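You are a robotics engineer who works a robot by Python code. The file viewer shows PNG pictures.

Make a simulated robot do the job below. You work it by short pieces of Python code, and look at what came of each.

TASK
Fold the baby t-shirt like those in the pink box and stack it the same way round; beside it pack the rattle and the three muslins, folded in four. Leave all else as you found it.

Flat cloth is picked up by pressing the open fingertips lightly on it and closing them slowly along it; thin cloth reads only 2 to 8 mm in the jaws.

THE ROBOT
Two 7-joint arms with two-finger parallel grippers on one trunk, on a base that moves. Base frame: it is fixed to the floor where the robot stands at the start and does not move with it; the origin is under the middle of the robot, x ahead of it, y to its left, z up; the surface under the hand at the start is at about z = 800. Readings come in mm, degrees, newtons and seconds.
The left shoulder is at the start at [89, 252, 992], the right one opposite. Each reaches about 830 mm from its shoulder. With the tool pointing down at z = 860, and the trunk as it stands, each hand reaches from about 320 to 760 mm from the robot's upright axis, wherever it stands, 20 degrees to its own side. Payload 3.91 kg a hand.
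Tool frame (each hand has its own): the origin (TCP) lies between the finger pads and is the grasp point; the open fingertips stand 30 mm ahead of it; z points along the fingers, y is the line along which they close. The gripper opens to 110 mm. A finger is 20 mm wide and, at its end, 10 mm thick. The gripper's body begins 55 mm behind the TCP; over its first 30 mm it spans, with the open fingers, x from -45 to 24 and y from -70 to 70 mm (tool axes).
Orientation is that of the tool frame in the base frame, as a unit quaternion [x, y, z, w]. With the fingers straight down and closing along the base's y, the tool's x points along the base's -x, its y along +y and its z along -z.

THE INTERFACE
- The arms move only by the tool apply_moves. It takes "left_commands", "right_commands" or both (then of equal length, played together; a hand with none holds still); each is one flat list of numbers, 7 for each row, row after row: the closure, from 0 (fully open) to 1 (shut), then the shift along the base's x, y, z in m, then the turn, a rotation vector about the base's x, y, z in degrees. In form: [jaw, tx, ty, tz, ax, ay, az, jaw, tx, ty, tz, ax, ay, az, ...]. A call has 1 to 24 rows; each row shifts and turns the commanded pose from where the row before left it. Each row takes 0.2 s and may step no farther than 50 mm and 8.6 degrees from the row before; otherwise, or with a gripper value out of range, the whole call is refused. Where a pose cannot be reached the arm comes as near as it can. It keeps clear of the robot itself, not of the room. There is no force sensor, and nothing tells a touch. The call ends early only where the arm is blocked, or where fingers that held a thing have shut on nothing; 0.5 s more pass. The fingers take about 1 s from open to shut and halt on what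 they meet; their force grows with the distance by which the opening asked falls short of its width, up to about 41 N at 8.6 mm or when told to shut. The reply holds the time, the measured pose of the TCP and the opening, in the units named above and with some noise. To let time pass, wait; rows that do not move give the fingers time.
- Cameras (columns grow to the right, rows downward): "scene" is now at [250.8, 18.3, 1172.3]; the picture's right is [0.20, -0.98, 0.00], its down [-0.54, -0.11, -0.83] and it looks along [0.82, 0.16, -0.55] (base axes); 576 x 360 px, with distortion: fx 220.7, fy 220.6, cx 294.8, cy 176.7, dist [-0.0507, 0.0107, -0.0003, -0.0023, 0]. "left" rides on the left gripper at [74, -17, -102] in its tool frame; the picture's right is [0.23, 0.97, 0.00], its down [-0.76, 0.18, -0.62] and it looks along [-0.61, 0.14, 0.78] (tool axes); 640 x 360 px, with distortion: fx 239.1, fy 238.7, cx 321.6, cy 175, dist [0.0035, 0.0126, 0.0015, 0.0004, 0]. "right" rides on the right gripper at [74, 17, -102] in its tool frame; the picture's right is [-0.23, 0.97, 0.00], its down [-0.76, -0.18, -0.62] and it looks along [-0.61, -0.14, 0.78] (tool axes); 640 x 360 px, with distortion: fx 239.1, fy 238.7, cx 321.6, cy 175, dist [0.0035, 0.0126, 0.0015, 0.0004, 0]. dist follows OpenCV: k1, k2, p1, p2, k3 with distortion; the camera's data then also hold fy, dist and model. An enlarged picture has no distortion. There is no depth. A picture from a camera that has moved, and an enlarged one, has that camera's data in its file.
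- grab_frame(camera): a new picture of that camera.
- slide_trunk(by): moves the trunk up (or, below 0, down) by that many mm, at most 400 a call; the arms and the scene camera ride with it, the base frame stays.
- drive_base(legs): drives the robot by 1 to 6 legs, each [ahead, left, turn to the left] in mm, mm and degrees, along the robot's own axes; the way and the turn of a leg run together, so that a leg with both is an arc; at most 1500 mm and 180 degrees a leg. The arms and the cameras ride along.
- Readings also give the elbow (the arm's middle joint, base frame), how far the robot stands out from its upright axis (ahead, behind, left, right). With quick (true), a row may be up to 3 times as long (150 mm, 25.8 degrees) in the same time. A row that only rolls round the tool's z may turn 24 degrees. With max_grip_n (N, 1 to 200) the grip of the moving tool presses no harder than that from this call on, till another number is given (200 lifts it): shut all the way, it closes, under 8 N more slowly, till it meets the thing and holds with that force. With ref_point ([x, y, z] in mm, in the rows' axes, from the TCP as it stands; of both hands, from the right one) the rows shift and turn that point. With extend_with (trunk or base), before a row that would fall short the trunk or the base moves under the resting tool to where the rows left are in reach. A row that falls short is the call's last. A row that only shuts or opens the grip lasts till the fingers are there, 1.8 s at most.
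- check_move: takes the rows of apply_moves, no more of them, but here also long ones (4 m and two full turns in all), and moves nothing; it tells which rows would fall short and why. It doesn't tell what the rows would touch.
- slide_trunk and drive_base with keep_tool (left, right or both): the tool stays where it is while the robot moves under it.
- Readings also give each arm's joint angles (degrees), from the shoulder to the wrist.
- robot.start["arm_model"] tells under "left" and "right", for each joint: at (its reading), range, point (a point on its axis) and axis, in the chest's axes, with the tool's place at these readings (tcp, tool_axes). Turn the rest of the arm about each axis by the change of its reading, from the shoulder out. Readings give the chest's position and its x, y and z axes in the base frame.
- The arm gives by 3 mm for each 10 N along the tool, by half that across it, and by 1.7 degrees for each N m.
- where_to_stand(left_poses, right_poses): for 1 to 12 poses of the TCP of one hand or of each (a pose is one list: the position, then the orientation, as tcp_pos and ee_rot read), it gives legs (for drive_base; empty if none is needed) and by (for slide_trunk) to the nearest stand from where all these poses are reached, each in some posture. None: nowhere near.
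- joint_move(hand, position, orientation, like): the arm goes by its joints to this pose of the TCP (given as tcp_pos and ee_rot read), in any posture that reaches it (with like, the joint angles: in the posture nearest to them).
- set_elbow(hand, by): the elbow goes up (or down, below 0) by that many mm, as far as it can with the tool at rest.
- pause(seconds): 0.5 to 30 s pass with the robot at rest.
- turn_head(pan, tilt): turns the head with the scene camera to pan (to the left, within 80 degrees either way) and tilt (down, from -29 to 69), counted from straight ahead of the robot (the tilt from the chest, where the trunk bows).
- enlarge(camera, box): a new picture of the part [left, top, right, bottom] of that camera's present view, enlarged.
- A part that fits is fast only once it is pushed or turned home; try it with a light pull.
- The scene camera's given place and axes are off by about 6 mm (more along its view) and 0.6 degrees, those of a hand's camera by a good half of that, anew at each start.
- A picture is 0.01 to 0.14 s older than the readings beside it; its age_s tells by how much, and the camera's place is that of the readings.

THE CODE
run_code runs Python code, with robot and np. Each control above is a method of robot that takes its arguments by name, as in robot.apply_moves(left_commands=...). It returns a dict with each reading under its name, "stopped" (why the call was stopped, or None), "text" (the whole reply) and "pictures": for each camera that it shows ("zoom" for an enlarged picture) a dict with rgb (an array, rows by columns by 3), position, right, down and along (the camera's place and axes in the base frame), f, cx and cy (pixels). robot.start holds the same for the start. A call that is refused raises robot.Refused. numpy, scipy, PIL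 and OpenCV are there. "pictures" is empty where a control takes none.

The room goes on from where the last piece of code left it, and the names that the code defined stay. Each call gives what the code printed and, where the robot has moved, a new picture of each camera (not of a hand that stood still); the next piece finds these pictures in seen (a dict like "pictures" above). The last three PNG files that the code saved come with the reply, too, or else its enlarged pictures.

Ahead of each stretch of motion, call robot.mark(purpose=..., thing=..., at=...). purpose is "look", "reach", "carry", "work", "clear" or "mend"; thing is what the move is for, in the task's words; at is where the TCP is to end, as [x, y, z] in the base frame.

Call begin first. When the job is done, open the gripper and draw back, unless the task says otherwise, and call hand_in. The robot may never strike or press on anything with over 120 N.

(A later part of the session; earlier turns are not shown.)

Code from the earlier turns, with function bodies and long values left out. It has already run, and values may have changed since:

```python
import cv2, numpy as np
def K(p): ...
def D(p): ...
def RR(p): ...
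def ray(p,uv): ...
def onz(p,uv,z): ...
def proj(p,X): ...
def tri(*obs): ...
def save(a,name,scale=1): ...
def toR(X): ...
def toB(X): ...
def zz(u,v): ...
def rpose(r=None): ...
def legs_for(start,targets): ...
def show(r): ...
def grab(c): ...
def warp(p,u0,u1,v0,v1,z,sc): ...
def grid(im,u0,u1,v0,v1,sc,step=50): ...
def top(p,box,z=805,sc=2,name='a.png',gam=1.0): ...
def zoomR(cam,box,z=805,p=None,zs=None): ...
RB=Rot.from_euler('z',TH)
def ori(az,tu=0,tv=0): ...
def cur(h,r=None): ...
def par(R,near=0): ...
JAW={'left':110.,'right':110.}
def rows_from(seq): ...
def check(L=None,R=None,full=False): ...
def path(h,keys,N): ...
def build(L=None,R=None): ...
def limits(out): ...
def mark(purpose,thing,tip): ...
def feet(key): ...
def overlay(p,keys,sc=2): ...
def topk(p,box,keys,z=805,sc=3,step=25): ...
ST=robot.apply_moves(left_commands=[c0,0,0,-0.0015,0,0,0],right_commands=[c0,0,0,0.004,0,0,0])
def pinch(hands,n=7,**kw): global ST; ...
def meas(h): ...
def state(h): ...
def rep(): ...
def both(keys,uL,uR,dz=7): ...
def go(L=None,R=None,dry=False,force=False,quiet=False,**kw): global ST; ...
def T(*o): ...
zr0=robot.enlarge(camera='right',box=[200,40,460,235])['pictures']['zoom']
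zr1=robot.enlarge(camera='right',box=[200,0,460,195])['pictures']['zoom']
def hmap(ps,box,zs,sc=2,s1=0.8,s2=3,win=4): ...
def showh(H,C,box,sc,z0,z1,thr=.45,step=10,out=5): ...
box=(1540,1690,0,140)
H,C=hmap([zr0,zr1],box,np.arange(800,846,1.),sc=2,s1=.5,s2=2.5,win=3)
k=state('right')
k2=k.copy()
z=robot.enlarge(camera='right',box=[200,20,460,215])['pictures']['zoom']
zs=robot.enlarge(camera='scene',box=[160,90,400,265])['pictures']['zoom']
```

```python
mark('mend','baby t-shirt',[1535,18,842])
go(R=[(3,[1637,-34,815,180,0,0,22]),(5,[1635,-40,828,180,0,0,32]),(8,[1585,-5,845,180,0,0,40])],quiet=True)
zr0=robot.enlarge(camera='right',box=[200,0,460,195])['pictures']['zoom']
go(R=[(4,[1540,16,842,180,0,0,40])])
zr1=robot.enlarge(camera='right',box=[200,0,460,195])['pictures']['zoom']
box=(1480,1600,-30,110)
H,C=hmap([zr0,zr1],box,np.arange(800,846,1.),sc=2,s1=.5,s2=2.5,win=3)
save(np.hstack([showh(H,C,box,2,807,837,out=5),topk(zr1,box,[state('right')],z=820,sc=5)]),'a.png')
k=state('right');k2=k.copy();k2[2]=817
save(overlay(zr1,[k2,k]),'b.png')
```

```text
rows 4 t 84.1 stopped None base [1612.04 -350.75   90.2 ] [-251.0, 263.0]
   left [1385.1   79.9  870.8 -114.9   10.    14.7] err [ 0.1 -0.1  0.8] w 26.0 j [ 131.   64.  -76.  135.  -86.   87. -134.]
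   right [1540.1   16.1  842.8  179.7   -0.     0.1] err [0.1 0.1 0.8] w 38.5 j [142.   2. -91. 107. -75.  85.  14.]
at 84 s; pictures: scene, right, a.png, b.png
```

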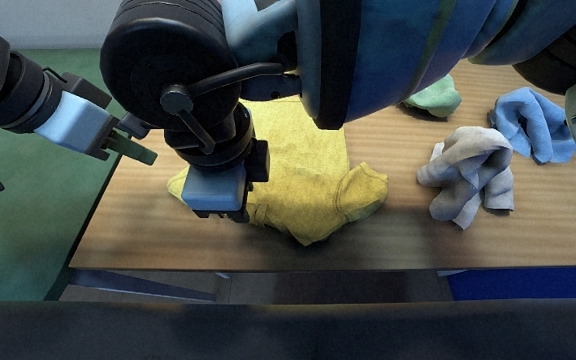

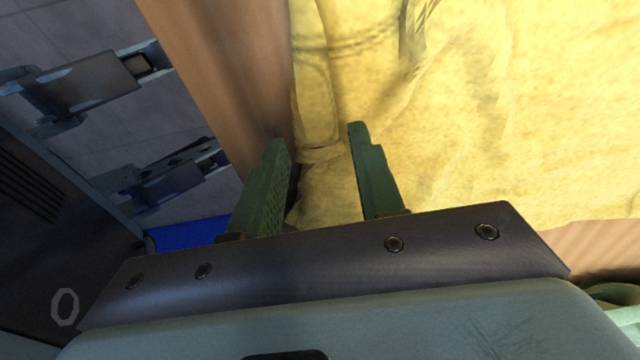

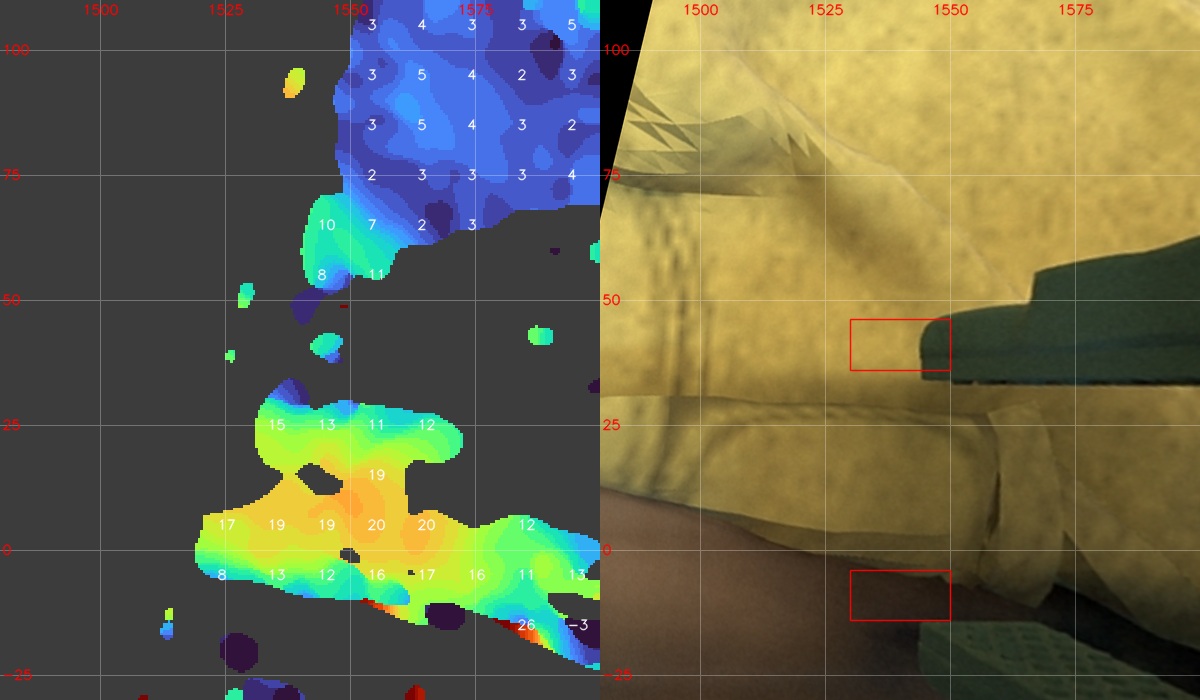

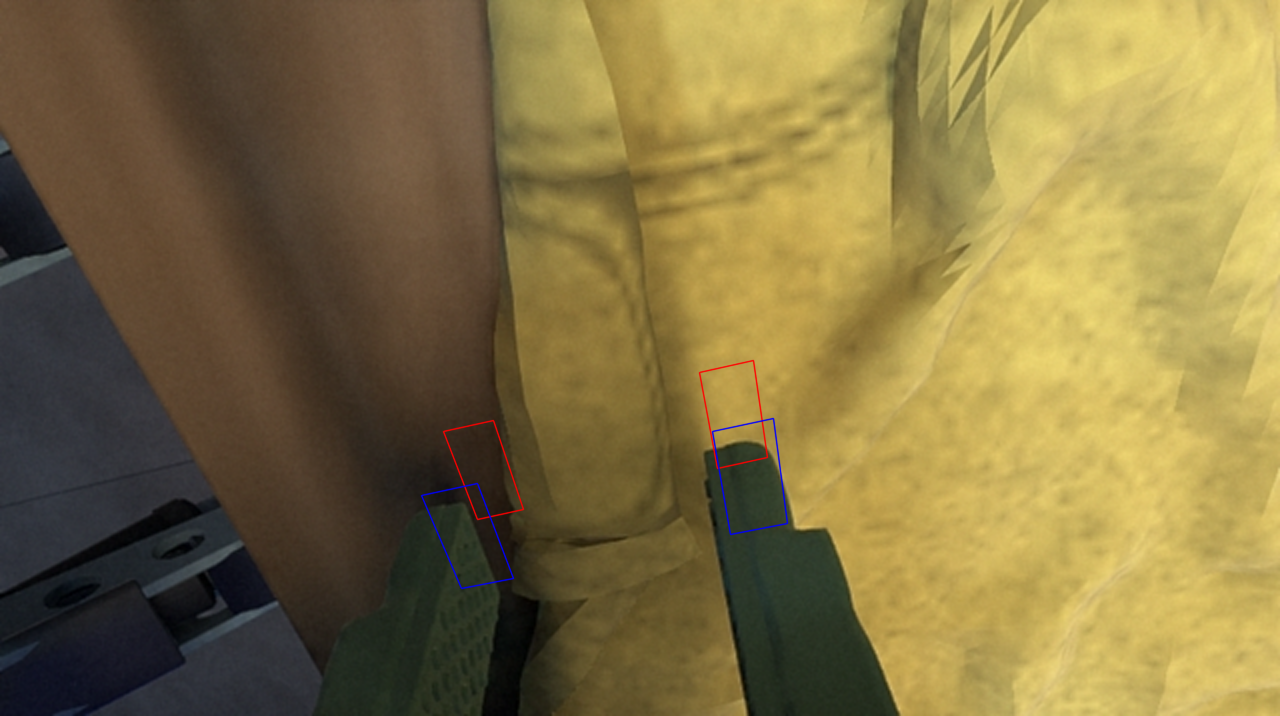

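```python
mark('mend','baby t-shirt',[1548,21,814])
go(R=[(2,[1547,21,828,180,0,0,28]),(4,[1548,21,813.5,180,0,0,28])],quiet=True)
pinch(['right'],n=4)
z=robot.enlarge(camera='right',box=[200,20,460,215])['pictures']['zoom'];save(z['rgb'],'a.png',1.5)
go(R=[(4,[1543,-2,836,180,0,0,0]),(9,[1530,-38,818,180,0,0,0])],dry=True)
```

```text
t 91.6 stopped None base [1612.04 -350.75   90.2 ] [-251.0, 263.0]
   left [1385.    79.8  870.9 -114.9   10.    14.7] err [ 0.  -0.2  0.9] w 26.0 j [ 131.   64.  -76.  135.  -86.   87. -134.]
   right [1548.    21.5  813.9  179.6   -0.     0.1] err [0.  0.5 0.4] w 2.0 j [139.   3. -94. 108. -78.  83.  14.]
NOT MOVED 9 {'right': (10.3, 0.0)} every row is in reach
at 92 s; pictures: scene, right, a.png
```

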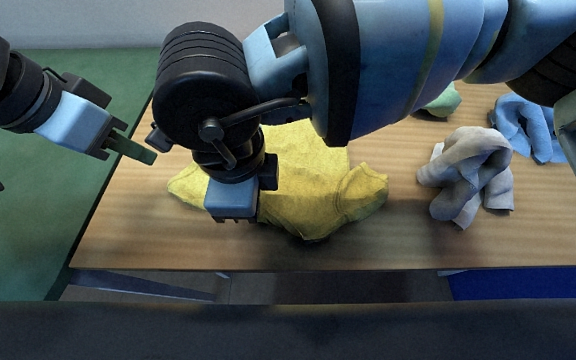

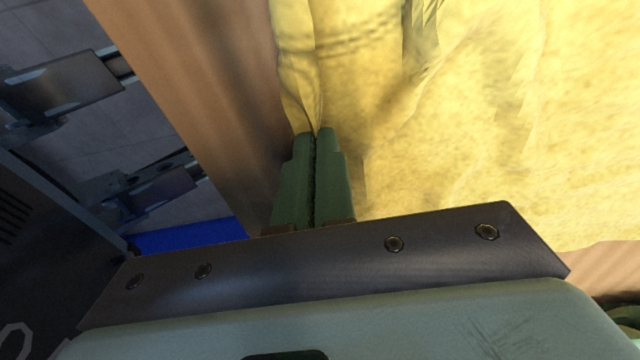

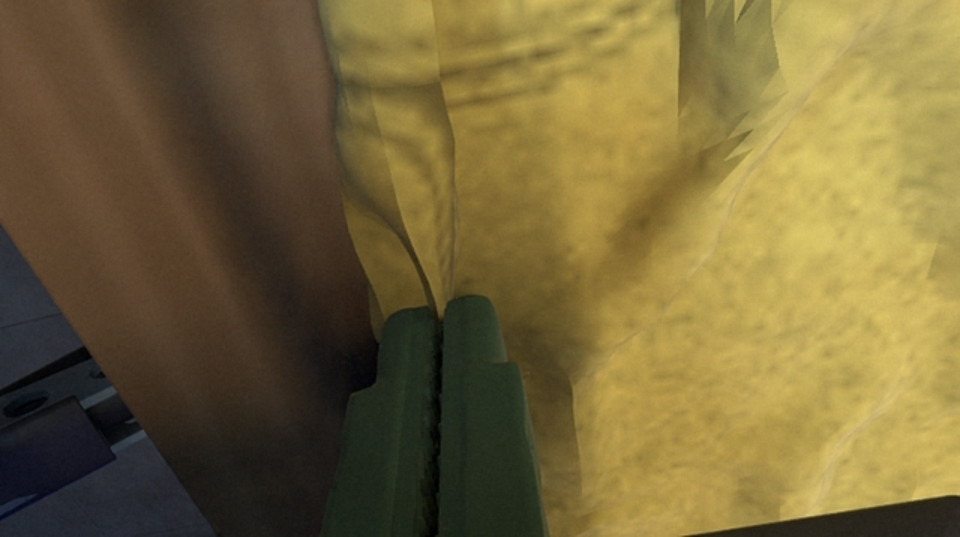

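```python
mark('mend','baby t-shirt',[1530,-38,818])
go(R=[(4,[1543,-2,836,180,0,0,0]),(9,[1530,-38,818,180,0,0,0])])
z=robot.enlarge(camera='right',box=[200,0,460,195])['pictures']['zoom'];save(z['rgb'],'a.png',1.5)
```

```text
rows 9 t 93.9 stopped None base [1612.04 -350.75   90.2 ] [-251.0, 263.0]
   left [1385.1   79.8  870.9 -114.9   10.    14.7] err [ 0.1 -0.2  0.9] w 26.0 j [ 131.   64.  -76.  135.  -86.   87. -134.]
   right [1530.1  -37.8  819.   179.6   -0.     0.1] err [0.1 0.2 1. ] w 2.0 j [141.  -2. -92. 113. -78.  82.  25.]
at 94 s; pictures: scene, right, a.png
```

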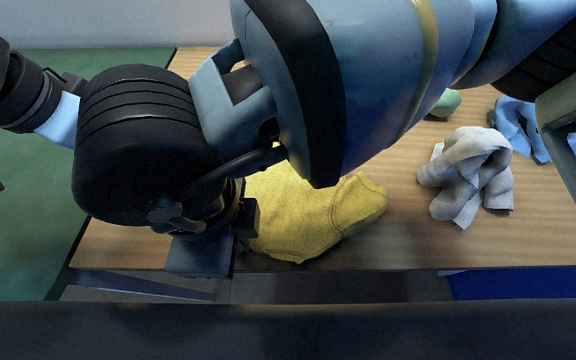

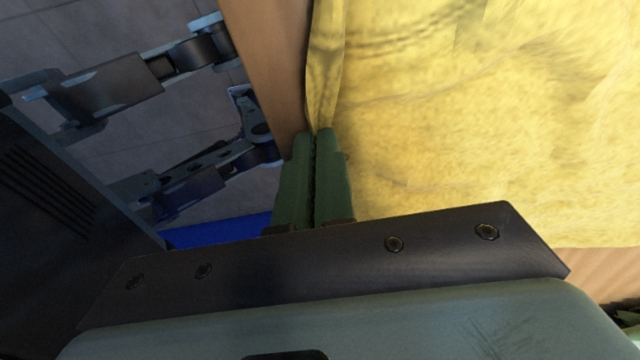

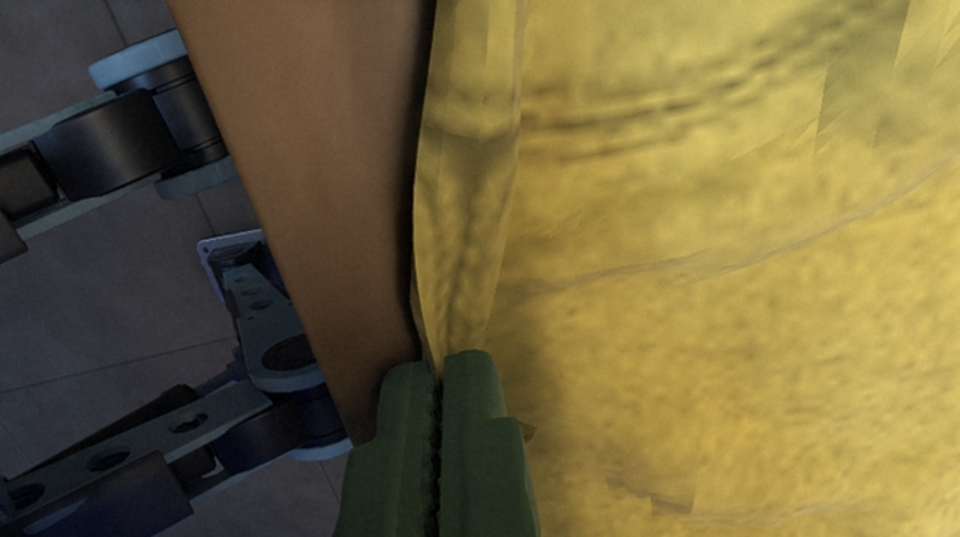

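```python
mark('mend','baby t-shirt',[1526,-62,812])
go(R=[(2,[1529,-38,812,180,0,0,20]),(6,[1526,-66,811,180,0,-6,20]),(8,[1530,-72,830,180,0,-6,24])],quiet=True)
mark('reach','baby t-shirt',[1780,130,900])
go(R=[(4,[1590,-20,880,175,0,0,30]),(14,[1790,120,900,130,-10,10,30])])
zs=robot.enlarge(camera='scene',box=[160,90,400,275])['pictures']['zoom']
box=(1350,1820,-70,320)
top(zs,box,z=806,sc=2.6,name='a.png')
```

```text
rows 14 t 99.4 stopped None base [1612.04 -350.75   90.2 ] [-251.0, 263.0]
   left [1384.9   79.9  870.8 -114.9   10.    14.7] err [-0.1 -0.1  0.8] w 26.0 j [ 130.   64.  -76.  135.  -86.   87. -134.]
   right [1790.4  120.1  901.   129.8   -9.9   10.2] err [0.4 0.1 1. ] w 28.8 j [144.  52. -88. 122. -78.  85.  32.]
at 99 s; pictures: scene, right, a.png
```

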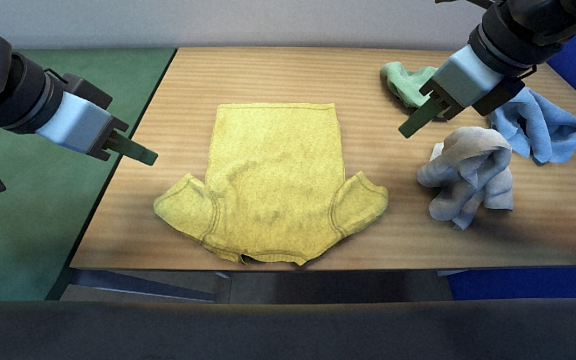

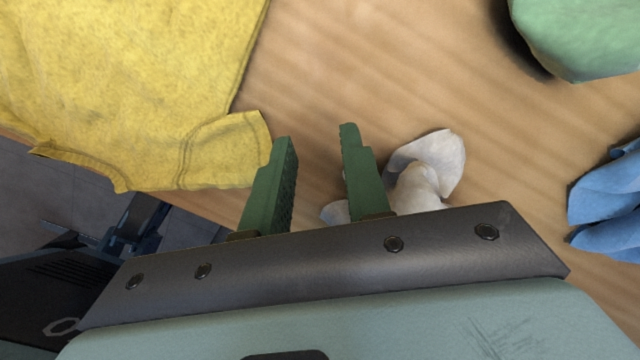

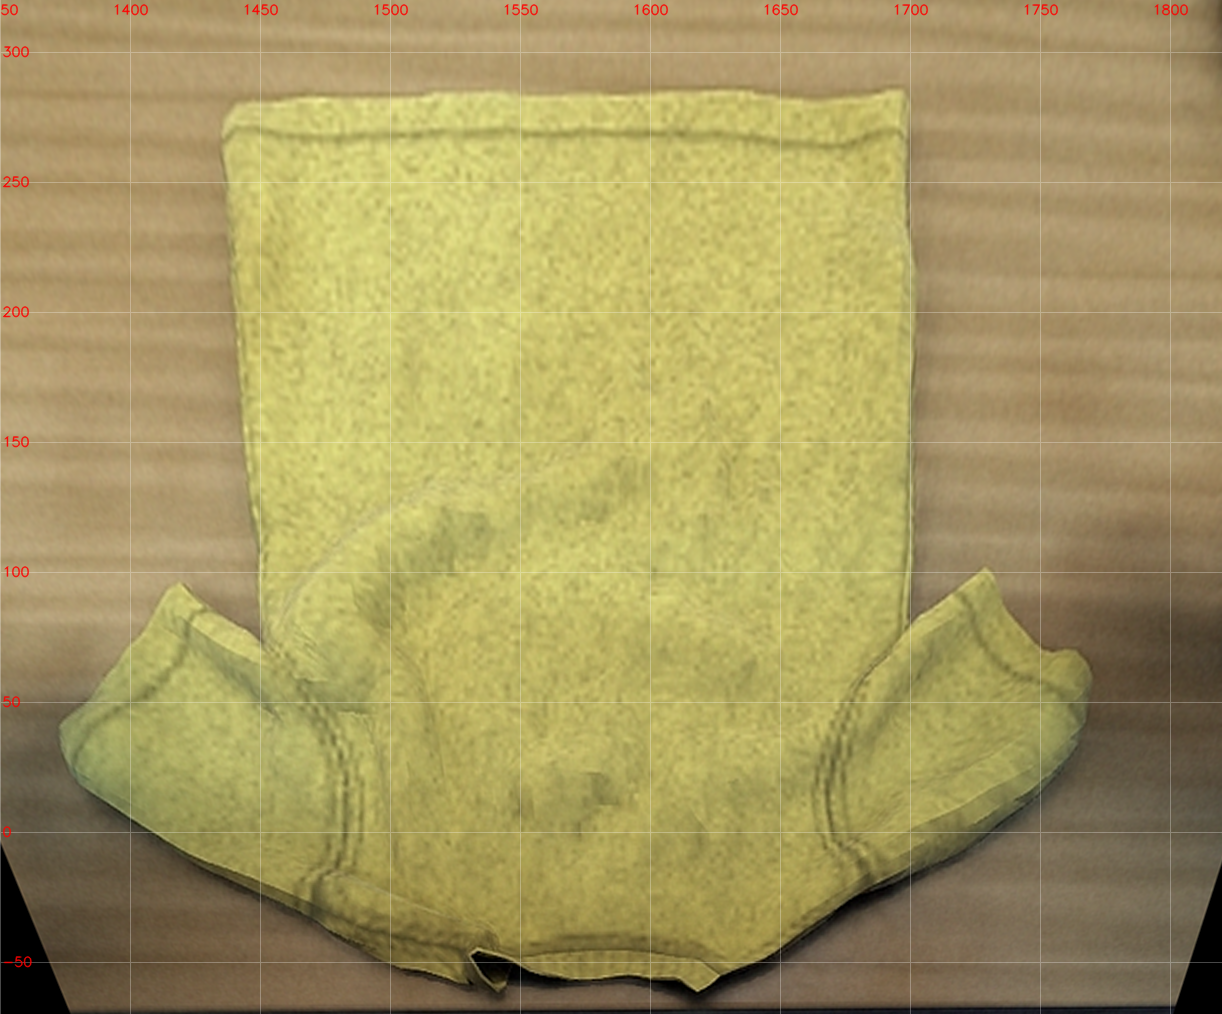

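```python
Lk=[[1395,70,850,-120,8,5,26],[1404,63,800,-120,0,0,26],[1440,62,870,-105,10,3,0],[1500,62,895,-90,20,5,0],[1560,62,870,-75,27,5,0],[1595,62,812,-65,30,5,0]]
Rk=[[1560,262,880,90,0,18,26],[1450,262,808,90,0,22,26],[1466,262,838,90,0,20,0],[1498,262,850,90,0,16,0],[1525,262,838,90,0,12,0],[1540,262,817,90,0,10,0]]
r=check(Lk,Rk)
Lk2=[k[:3]+[k[3],0,0,k[6]] for k in Lk]
r=check(Lk2,Rk)
```

```text
right hand would fall short: row 2, 3, 4 (row 2: the arm would meet the robot's body; short by 33.0 mm and 1.0 degrees; another posture of the arm reaches the last pose; with extend_with the robot looks for a place from which the rows are in reach)
right hand would fall short: row 2, 3, 4 (row 2: the arm would meet the robot's body; short by 33.0 mm and 1.0 degrees; another posture of the arm reaches the last pose; with extend_with the robot looks for a place from which the rows are in reach)
at 99 s; pictures: scene
```

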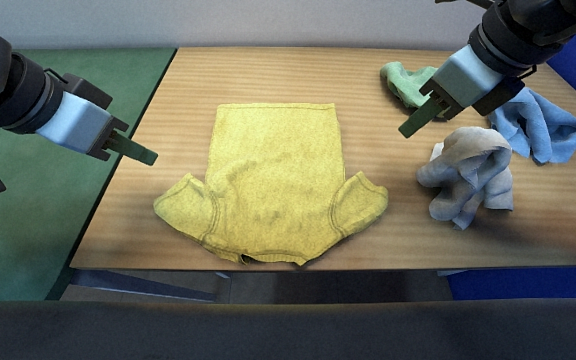

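```python
for tv in (10,15,20,30,40):
  for az in (90,110):
    tu=-tv*np.sin(np.radians(az-90)); tvv=tv*np.cos(np.radians(az-90))
    r=robot.check_move(right_commands=rows_from([state('right')]+[np.array(k,float) for k in [[1560,262,880,az,tu,tvv,26],[1450,262,808,az,tu,tvv,26]]]).ravel().tolist())
    print(tv,az,r['text'][:170])
for tv in (10,20,30):
  for az in (70,50):
    tu=-tv*np.sin(np.radians(az-90)); tvv=tv*np.cos(np.radians(az-90))
    r=robot.check_move(right_commands=rows_from([state('right')]+[np.array(k,float) for k in [[1560,262,880,az,tu,tvv,26],[1450,262,808,az,tu,tvv,26]]]).ravel().tolist())
    print(tv,az,r['text'][:170])
print(robot.where_to_stand(right_poses=[list(toB(np.array([1450,262,808])-ori(90,0,20).apply([0,0,30])))+list((RB*ori(90,0,20)).as_quat())])['text'])
```

```text
10 90 right hand would fall short: row 2 (row 2: the arm would meet the robot's body; short by 77.0 mm and 0.0 degrees; no clear posture reaches the last pose from here; it doe
10 110 right hand would fall short: row 2 (row 2: the arm would meet the robot's body; short by 59.0 mm and 0.0 degrees; no clear posture reaches the last pose from here; it doe
15 90 right hand would fall short: row 2 (row 2: the arm would meet the robot's body; short by 63.0 mm and 0.0 degrees; no clear posture reaches the last pose from here; it doe
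15 110 right hand would fall short: row 2 (row 2: the arm would meet the robot's body; short by 33.0 mm and 0.0 degrees; no clear posture reaches the last pose from here; it doe
20 90 right hand would fall short: row 2 (row 2: the arm would meet the robot's body; short by 33.0 mm and 0.0 degrees; no clear posture reaches the last pose from here; it doe
20 110 every row is in reach
30 90 right hand would fall short: row 2 (row 2: the arm would meet the robot's body; short by 11.0 mm and 0.0 degrees; no clear posture reaches the last pose from here; it doe
30 110 every row is in reach
40 90 every row is in reach
40 110 every row is in reach
10 70 right hand would fall short: row 2 (row 2: the arm would meet the robot's body; short by 99.0 mm and 0.0 degrees; no clear posture reaches the last pose from here; it doe
10 50 right hand would fall short: row 2 (row 2: the arm would meet the robot's body; short by 121.0 mm and 0.0 degrees; no clear posture reaches the last pose from here; it do
20 70 right hand would fall short: row 2 (row 2: the arm would meet the robot's body; short by 77.0 mm and 0.0 degrees; no clear posture reaches the last pose from here; it doe
20 50 right hand would fall short: row 2 (row 2: the arm would meet the robot's body; short by 130.0 mm and 0.0 degrees; no clear posture reaches the last pose from here; it do
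30 70 right hand would fall short: row 2 (row 2: the arm would meet the robot's body; short by 66.0 mm and 0.0 degrees; no clear posture reaches the last pose from here; it doe
30 50 right hand would fall short: row 2 (row 2: the arm would meet the robot's body; short by 121.0 mm and 0.0 degrees; no clear posture reaches the last pose from here; it do
legs: [[75.0, 75.0, 0.0]]
by: 0.0
at 99 s; pictures: scene
```

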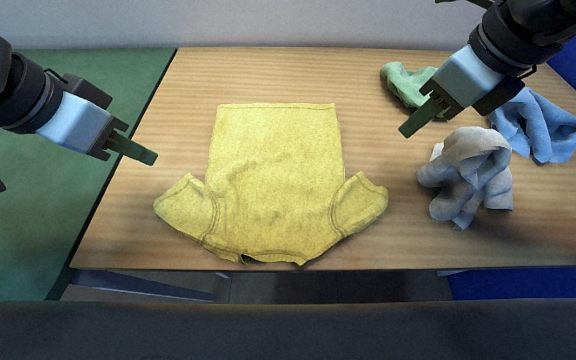

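```python
def shoulder(h):
    ax=np.array(ST['chest axes']); c=np.array(ST['chest position'])
    return toR(c+np.array([20,252 if h=='left' else -252,0])@ax)
def armpts(h,k,ez=None):
    R=ori(*k[3:6]); tip=np.array(k[:3],float); W=tip-R.apply([0,0,220]); S=shoulder(h)
    a,b=333.,307.; d=np.linalg.norm(W-S); n=(W-S)/d; d=min(d,a+b-1)
    x=(a*a-b*b+d*d)/(2*d); r=np.sqrt(max(a*a-x*x,0)); side=np.cross([0,0,1],n); side/=np.linalg.norm(side)
    if h=='right': side=-side
    up=np.cross(n,np.cross([0,0,1],n)); up/=np.linalg.norm(up)
    ph=np.radians(18); E=S+n*x+r*(np.cos(ph)*side+np.sin(ph)*up)
    P=[]
    for t in np.linspace(0,1,9): P.append((E+(W-E)*t,58,'fore'))
    for t in np.linspace(0,1,6): P.append((S+(E-S)*t,62,'upper'))
    for s,rr in ((190,50),(160,45),(130,45)): P.append((tip-R.apply([0,0,s]),rr,'wrist'))
    for y in (-45,-15,15,45):
        for xx in (-22,0): P.append((tip+R.apply([xx,y,-105]),28,'body'))
    P.append((tip+R.apply([80,-17 if h=='left' else 17,-140]),30,'cam'))
    for s in (8,30,55):
        for sg in (1,-1): P.append((tip+R.apply([0,sg*(k[6]/2+6),-s]),12,'finger'))
    return P
def gap(kl,kr):
    A=armpts('left',kl);B=armpts('right',kr)
    return min((round(float(np.linalg.norm(a[0]-b[0])-a[1]-b[1])),a[2],b[2]) for a in A for b in B)
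def lean(az,t):
    "tool leaning about its closing axis; fingers point toward the camera side for t>0"
    return [az,t*np.cos(np.radians(az)),t*np.sin(np.radians(az))]
print(shoulder('left'),armpts('right',state('right'))[0][0],toR(ST['right_elbow']),armpts('left',state('left'))[0][0],toR(ST['left_elbow']))
Lk=[[1395,70,850,-120,8,5,26],[1404,63,800,-120,0,0,26],[1440,62,870,-105,12,3,0],[1500,62,895,-90,22,5,0],[1560,62,870,-75,30,5,0],[1595,62,812,-65,32,5,0]]
Rk=[[1560,262,880,*lean(110,18),26],[1450,262,808,*lean(112,22),26],[1466,262,838,*lean(110,20),0],[1498,262,850,*lean(105,16),0],[1525,262,838,*lean(100,12),0],[1540,262,817,*lean(95,8),0]]
for a,b in zip(Lk,Rk): print(gap(a,b))
r=check(Lk,Rk)
```

```text
[1359.84 -262.94  993.19] [2094.84  -67.91 1137.43] [2106.9   -41.85 1064.9 ] [1085.71 -129.99 1127.6 ] [1070.96  -96.32 1013.3 ]
(120, 'body', 'body')
(29, 'fore', 'fore')
(53, 'body', 'fore')
(44, 'body', 'fore')
(46, 'body', 'fore')
(73, 'body', 'fore')
every row is in reach
at 99 s; pictures: scene
```

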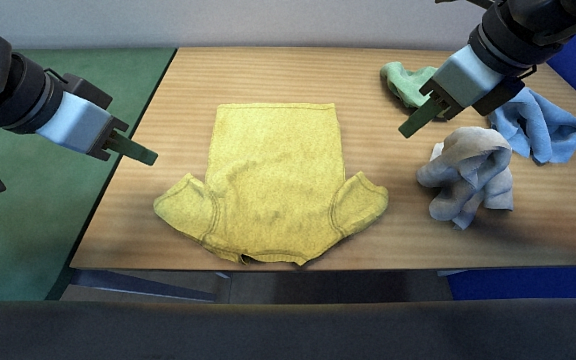

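```python
mark('reach','baby t-shirt',[1402,65,822])
go(L=[(8,[1395,70,845,*lean(-122,-15),24]),(12,[1402,65,822,*lean(-124,-15),24])],
   R=[(8,[1530,250,875,*lean(112,20),24]),(12,[1452,260,834,*lean(112,22),24])])
def look(h,zc,name,half=60,sc=5):
    z=robot.enlarge(camera=h,box=[200,10,460,205])['pictures']['zoom']
    k=state(h);k2=k.copy();k2[2]=zc
    a=overlay(z,[k2,meas(h)],sc=1.25)
    b=topk(z,(k[0]-half,k[0]+half,k[1]-half,k[1]+half),[k],z=zc,sc=a.shape[0]/(2*half))
    b=cv2.resize(b,(a.shape[0],a.shape[0]))
    save(np.hstack([a,b]),name);return z
zl=look('left',804,'a.png');zr=look('right',811,'b.png')
```

```text
rows 12 t 102.6 stopped None base [1612.04 -350.75   90.2 ] [-251.0, 263.0]
   left [1402.8   65.1  822.3 -123.8    8.4   12.3] err [0.8 0.1 0.3] w 26.0 j [ 126.   61.  -81.  138.  -93.   85. -137.]
   right [1451.8  260.   834.6  111.7   -8.2   20.5] err [-0.2 -0.   0.6] w 26.0 j [ 133.  -12.  -92.   59. -100.   77.   52.]
at 103 s; pictures: scene, right, left, a.png, b.png
```

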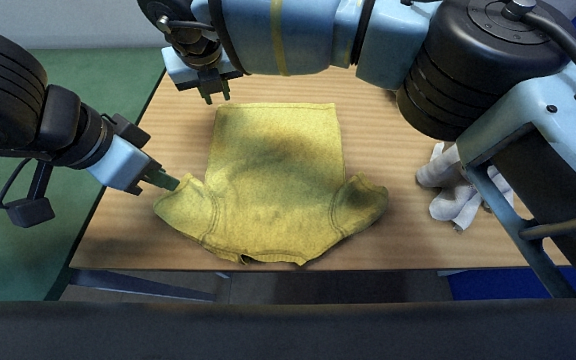

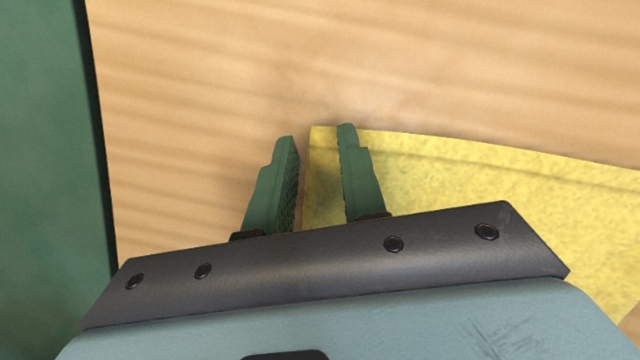

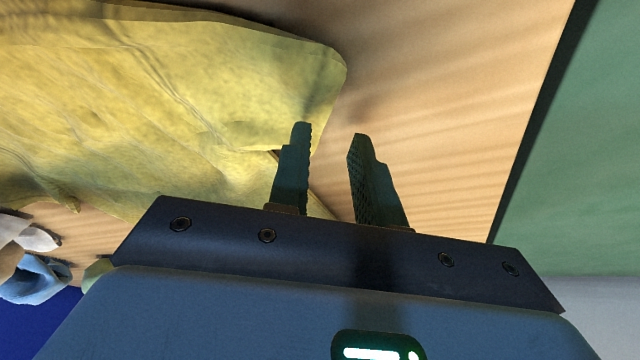

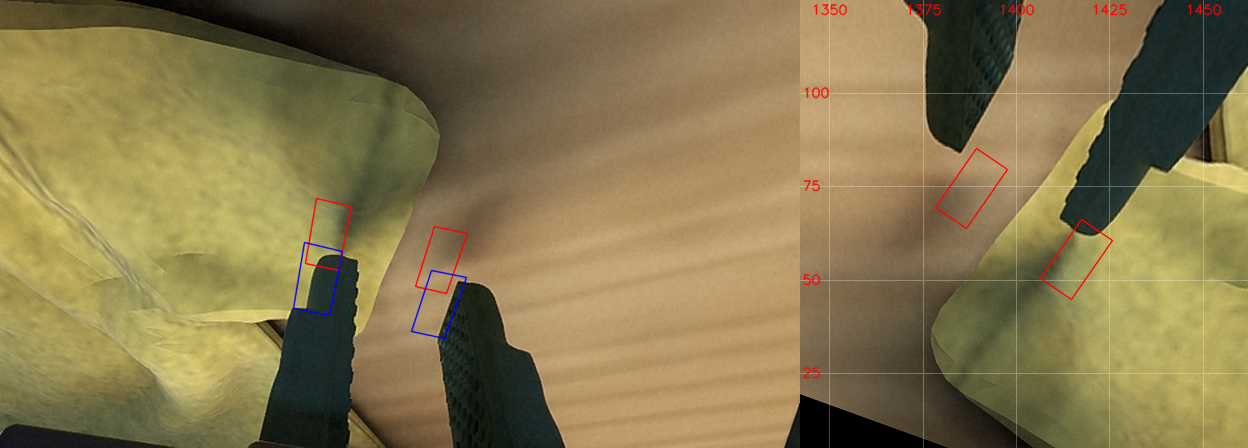

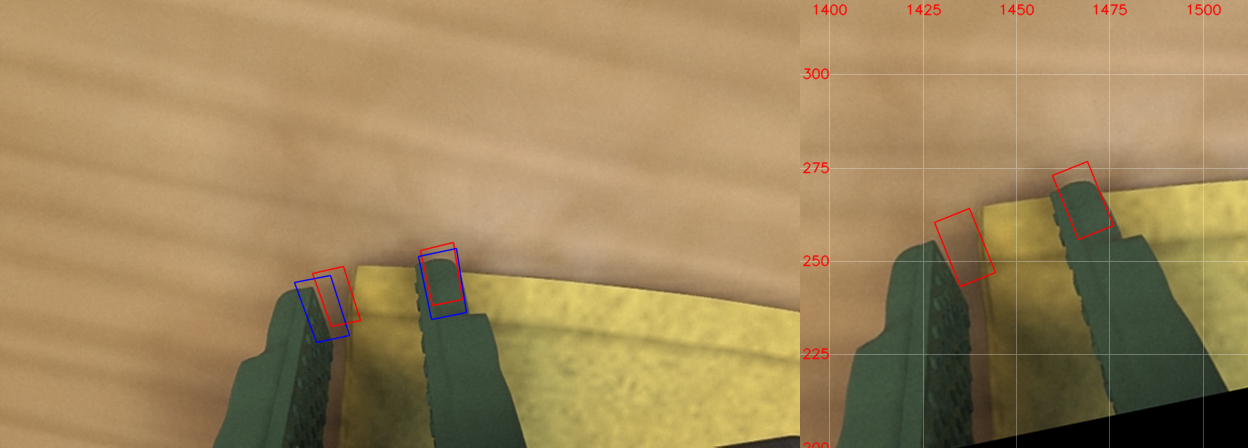

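```python
COFF={'left':(4.0,1.0),'right':(-1.6,1.2)}
def fix(p,h):
    if h not in COFF: return p
    q=dict(p); q['position']=np.array(p['position'])-COFF[h][0]*np.array(p['right'])-COFF[h][1]*np.array(p['down']); return q
def zoom(h,box): return fix(robot.enlarge(camera=h,box=[int(x) for x in box])['pictures']['zoom'],h)
def look(h,zc,name,half=60,sc=5):
    z=zoom(h,[200,10,460,205])
    k=state(h);k2=k.copy();k2[2]=zc
    a=overlay(z,[k2,meas(h)],sc=1.25)
    b=topk(z,(k[0]-half,k[0]+half,k[1]-half,k[1]+half),[k],z=zc,sc=a.shape[0]/(2*half))
    b=cv2.resize(b,(a.shape[0],a.shape[0]))
    save(np.hstack([a,b]),name);return z
def closekey(h,toward,frac=1.0):
    "key that shuts the jaws while the finger on the side 'toward' stays put"
    k=state(h); y=ori(*k[3:6]).apply([0,1,0]); y*=np.sign(y[:2]@np.array(toward,float))
    k[:3]+=y*frac*(k[6]-2)/2; k[6]=0; return list(k)
def edgepinch(n=5,**tw):
    kk={('L' if h=='left' else 'R'):[(n,closekey(h,t)),(n+2,closekey(h,t))] for h,t in tw.items()}
    return go(**kk)
JAW['left']=JAW['right']=26.
mark('reach','baby t-shirt',[1410,60,800])
go(L=[(4,[1409.5,60,800,*lean(-124,-15),26])],R=[(4,[1452,255,808,*lean(112,22),26])])
zl=look('left',803,'a.png');zr=look('right',810,'b.png')
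```

```text
rows 4 t 103.8 stopped None base [1612.04 -350.75   90.2 ] [-251.0, 263.0]
   left [1409.6   60.6  803.  -123.7    8.3   12.6] err [0.1 0.6 3. ] w 26.0 j [ 124.   61.  -82.  140.  -97.   84. -135.]
   right [1451.7  255.1  809.3  111.7   -8.3   20.7] err [-0.3  0.1  1.3] w 26.0 j [ 131.  -11.  -93.   62. -102.   75.   54.]
at 104 s; pictures: scene, right, left, a.png, b.png
```

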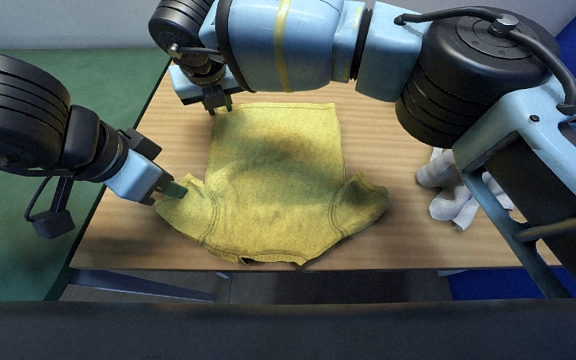

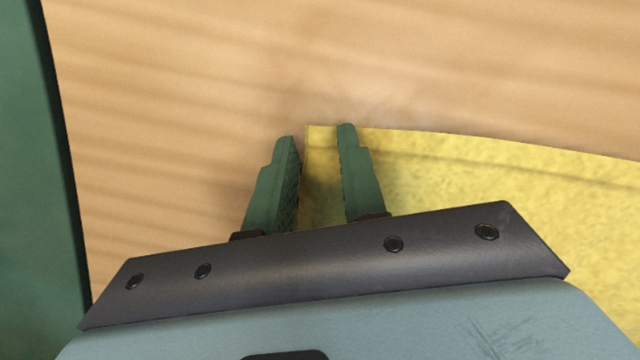

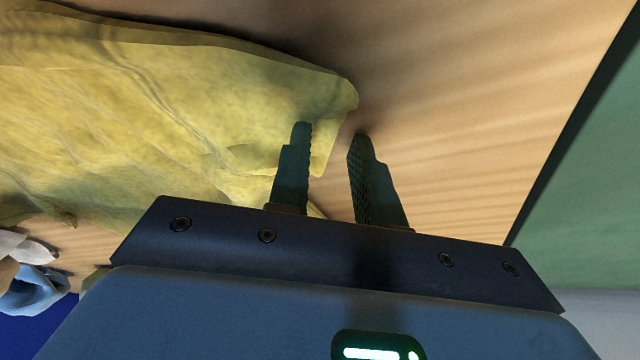

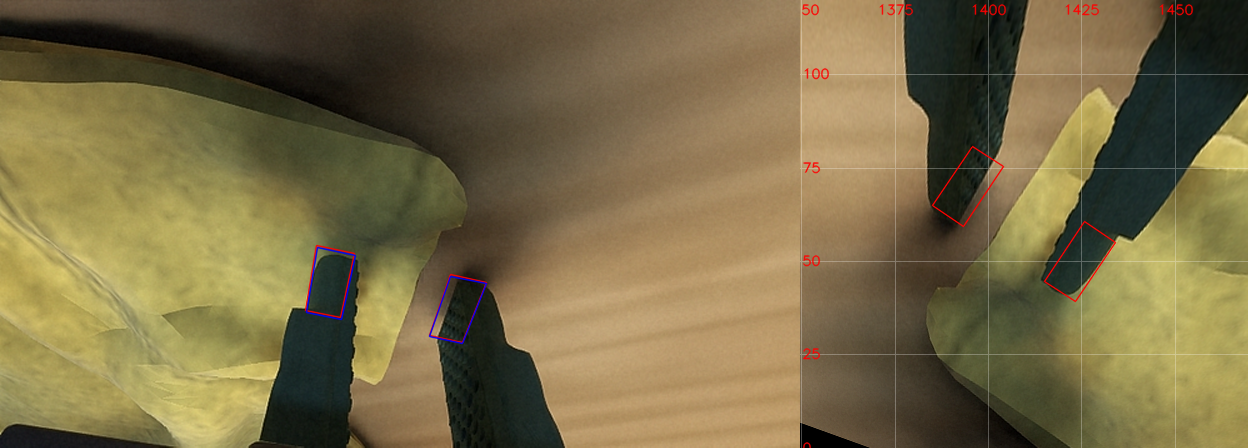

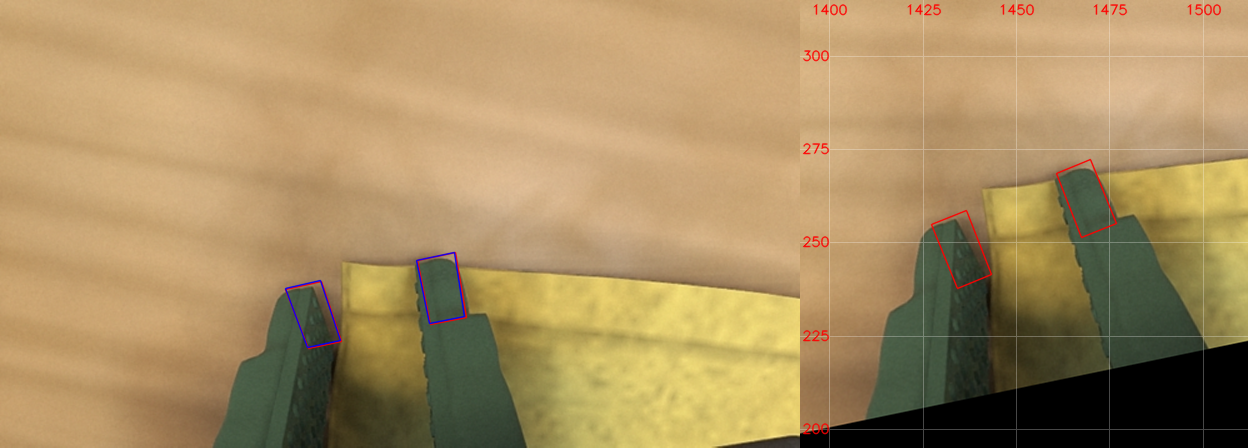

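```python
kl=closekey('left',(1,-0.6));kr=closekey('right',(1,0.3));kr[2]-=1.5;kl[2]+=0.5
k0=list(state('right'));k0[2]-=1.5
go(L=[(1,list(state('left'))),(6,kl),(8,kl)],R=[(1,k0),(6,kr),(8,kr)])
zl=look('left',803,'a.png');zr=look('right',810,'b.png')
```

```text
rows 8 t 105.5 stopped None base [1612.04 -350.75   90.2 ] [-251.0, 263.0]
   left [1419.2   54.4  803.3 -123.7    8.6   12.5] err [-0.2  1.1  2.8] w 2.0 j [ 124.   59.  -82.  141.  -97.   84. -132.]
   right [1461.9  259.   809.   111.7   -8.3   20.7] err [-1.2 -0.5  2.5] w 3.5 j [ 131.  -10.  -93.   63. -102.   75.   54.]
at 106 s; pictures: scene, right, left, a.png, b.png
```

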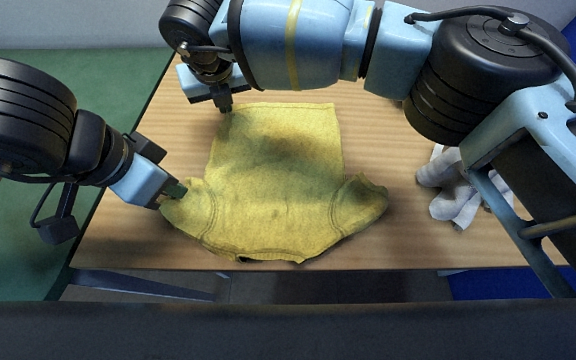

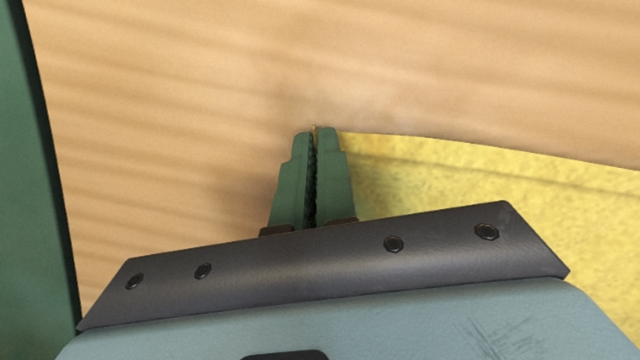

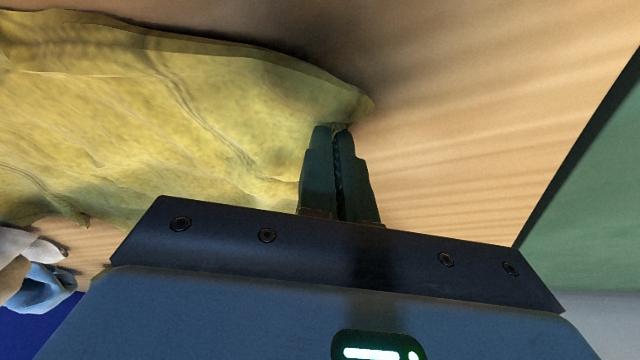

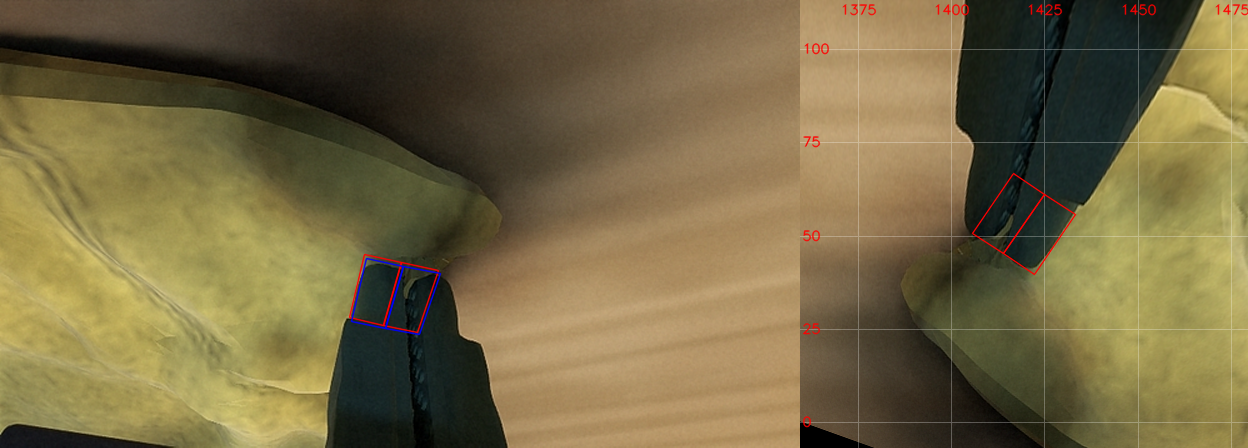

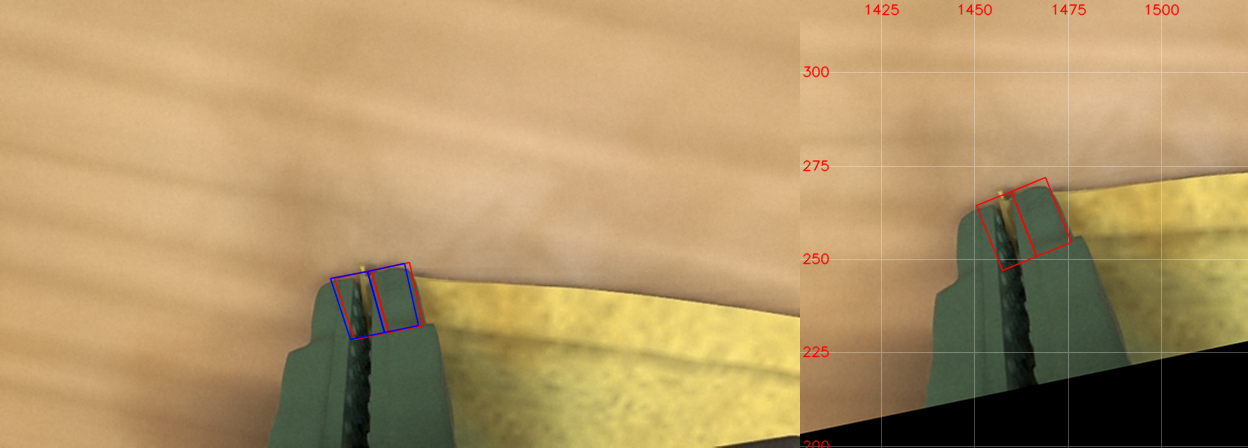

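```python
Lk=[(4,[1450,54,850,-108,12,10,0]),(8,[1507,54,872,-92,19,8,0]),(12,[1562,54,852,-76,23,6,0]),(16,[1597,54,815,-66,23,5,0])]
Rk=[(4,[1474,259,830,*lean(110,20),0]),(8,[1500,259,840,*lean(103,16),0]),(12,[1522,259,832,*lean(96,13),0]),(16,[1537,259,817,*lean(92,12),0])]
for a,b in zip(Lk,Rk): print(gap(a[1],b[1]))
mark('work','baby t-shirt',[1597,54,815])
go(L=Lk,R=Rk)
```

```text
(75, 'body', 'fore')
(55, 'body', 'fore')
(48, 'body', 'fore')
(54, 'fore', 'fore')
rows 16 t 109.1 stopped None base [1612.04 -350.75   90.2 ] [-251.0, 263.0]
   left [1596.6   54.9  815.9  -66.    23.3    5.2] err [-0.4  0.9  0.9] w 2.0 j [123.  33. -82. 128. -95.  74. -60.]
   right [1536.8  259.7  817.8   91.7   -0.5   12. ] err [-0.2  0.7  0.8] w 3.5 j [132.  -4. -92.  64. -95.  86.  66.]
at 109 s; pictures: scene, right, left
```

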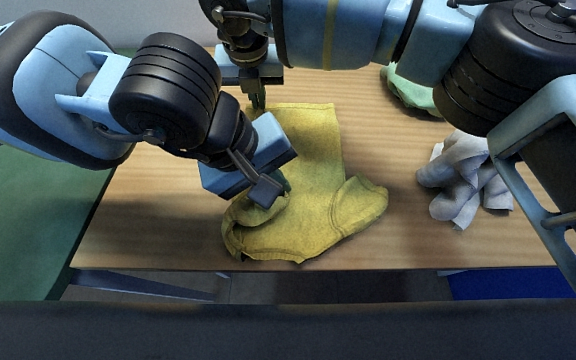

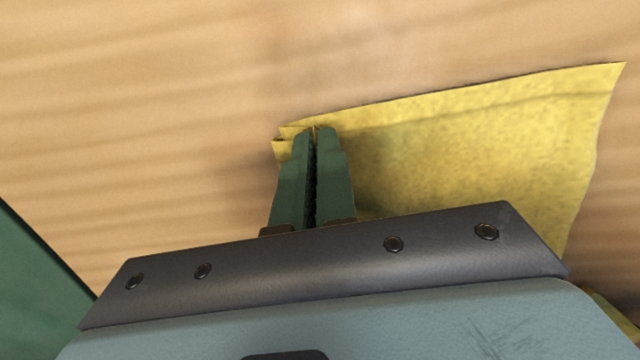

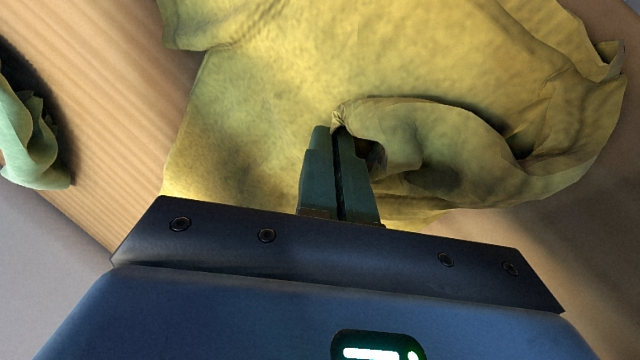

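```python
zl=zoom('left',[300,0,640,240]);save(np.clip((zl['rgb']/255.)**0.8*255,0,255),'a.png',1.8)
zr=zoom('right',[230,40,640,270])
zs=zoom('scene',[190,150,350,275]);save(np.clip((zs['rgb']/255.)**0.8*255,0,255),'c.png',1.8)
save(np.hstack([topk(zl,(1460,1660,-70,200),[state('left')],z=808,sc=3),topk(zr,(1470,1720,50,320),[state('right')],z=811,sc=3)]),'b.png')
```

```text
at 110 s; pictures: a.png, c.png, b.png
```

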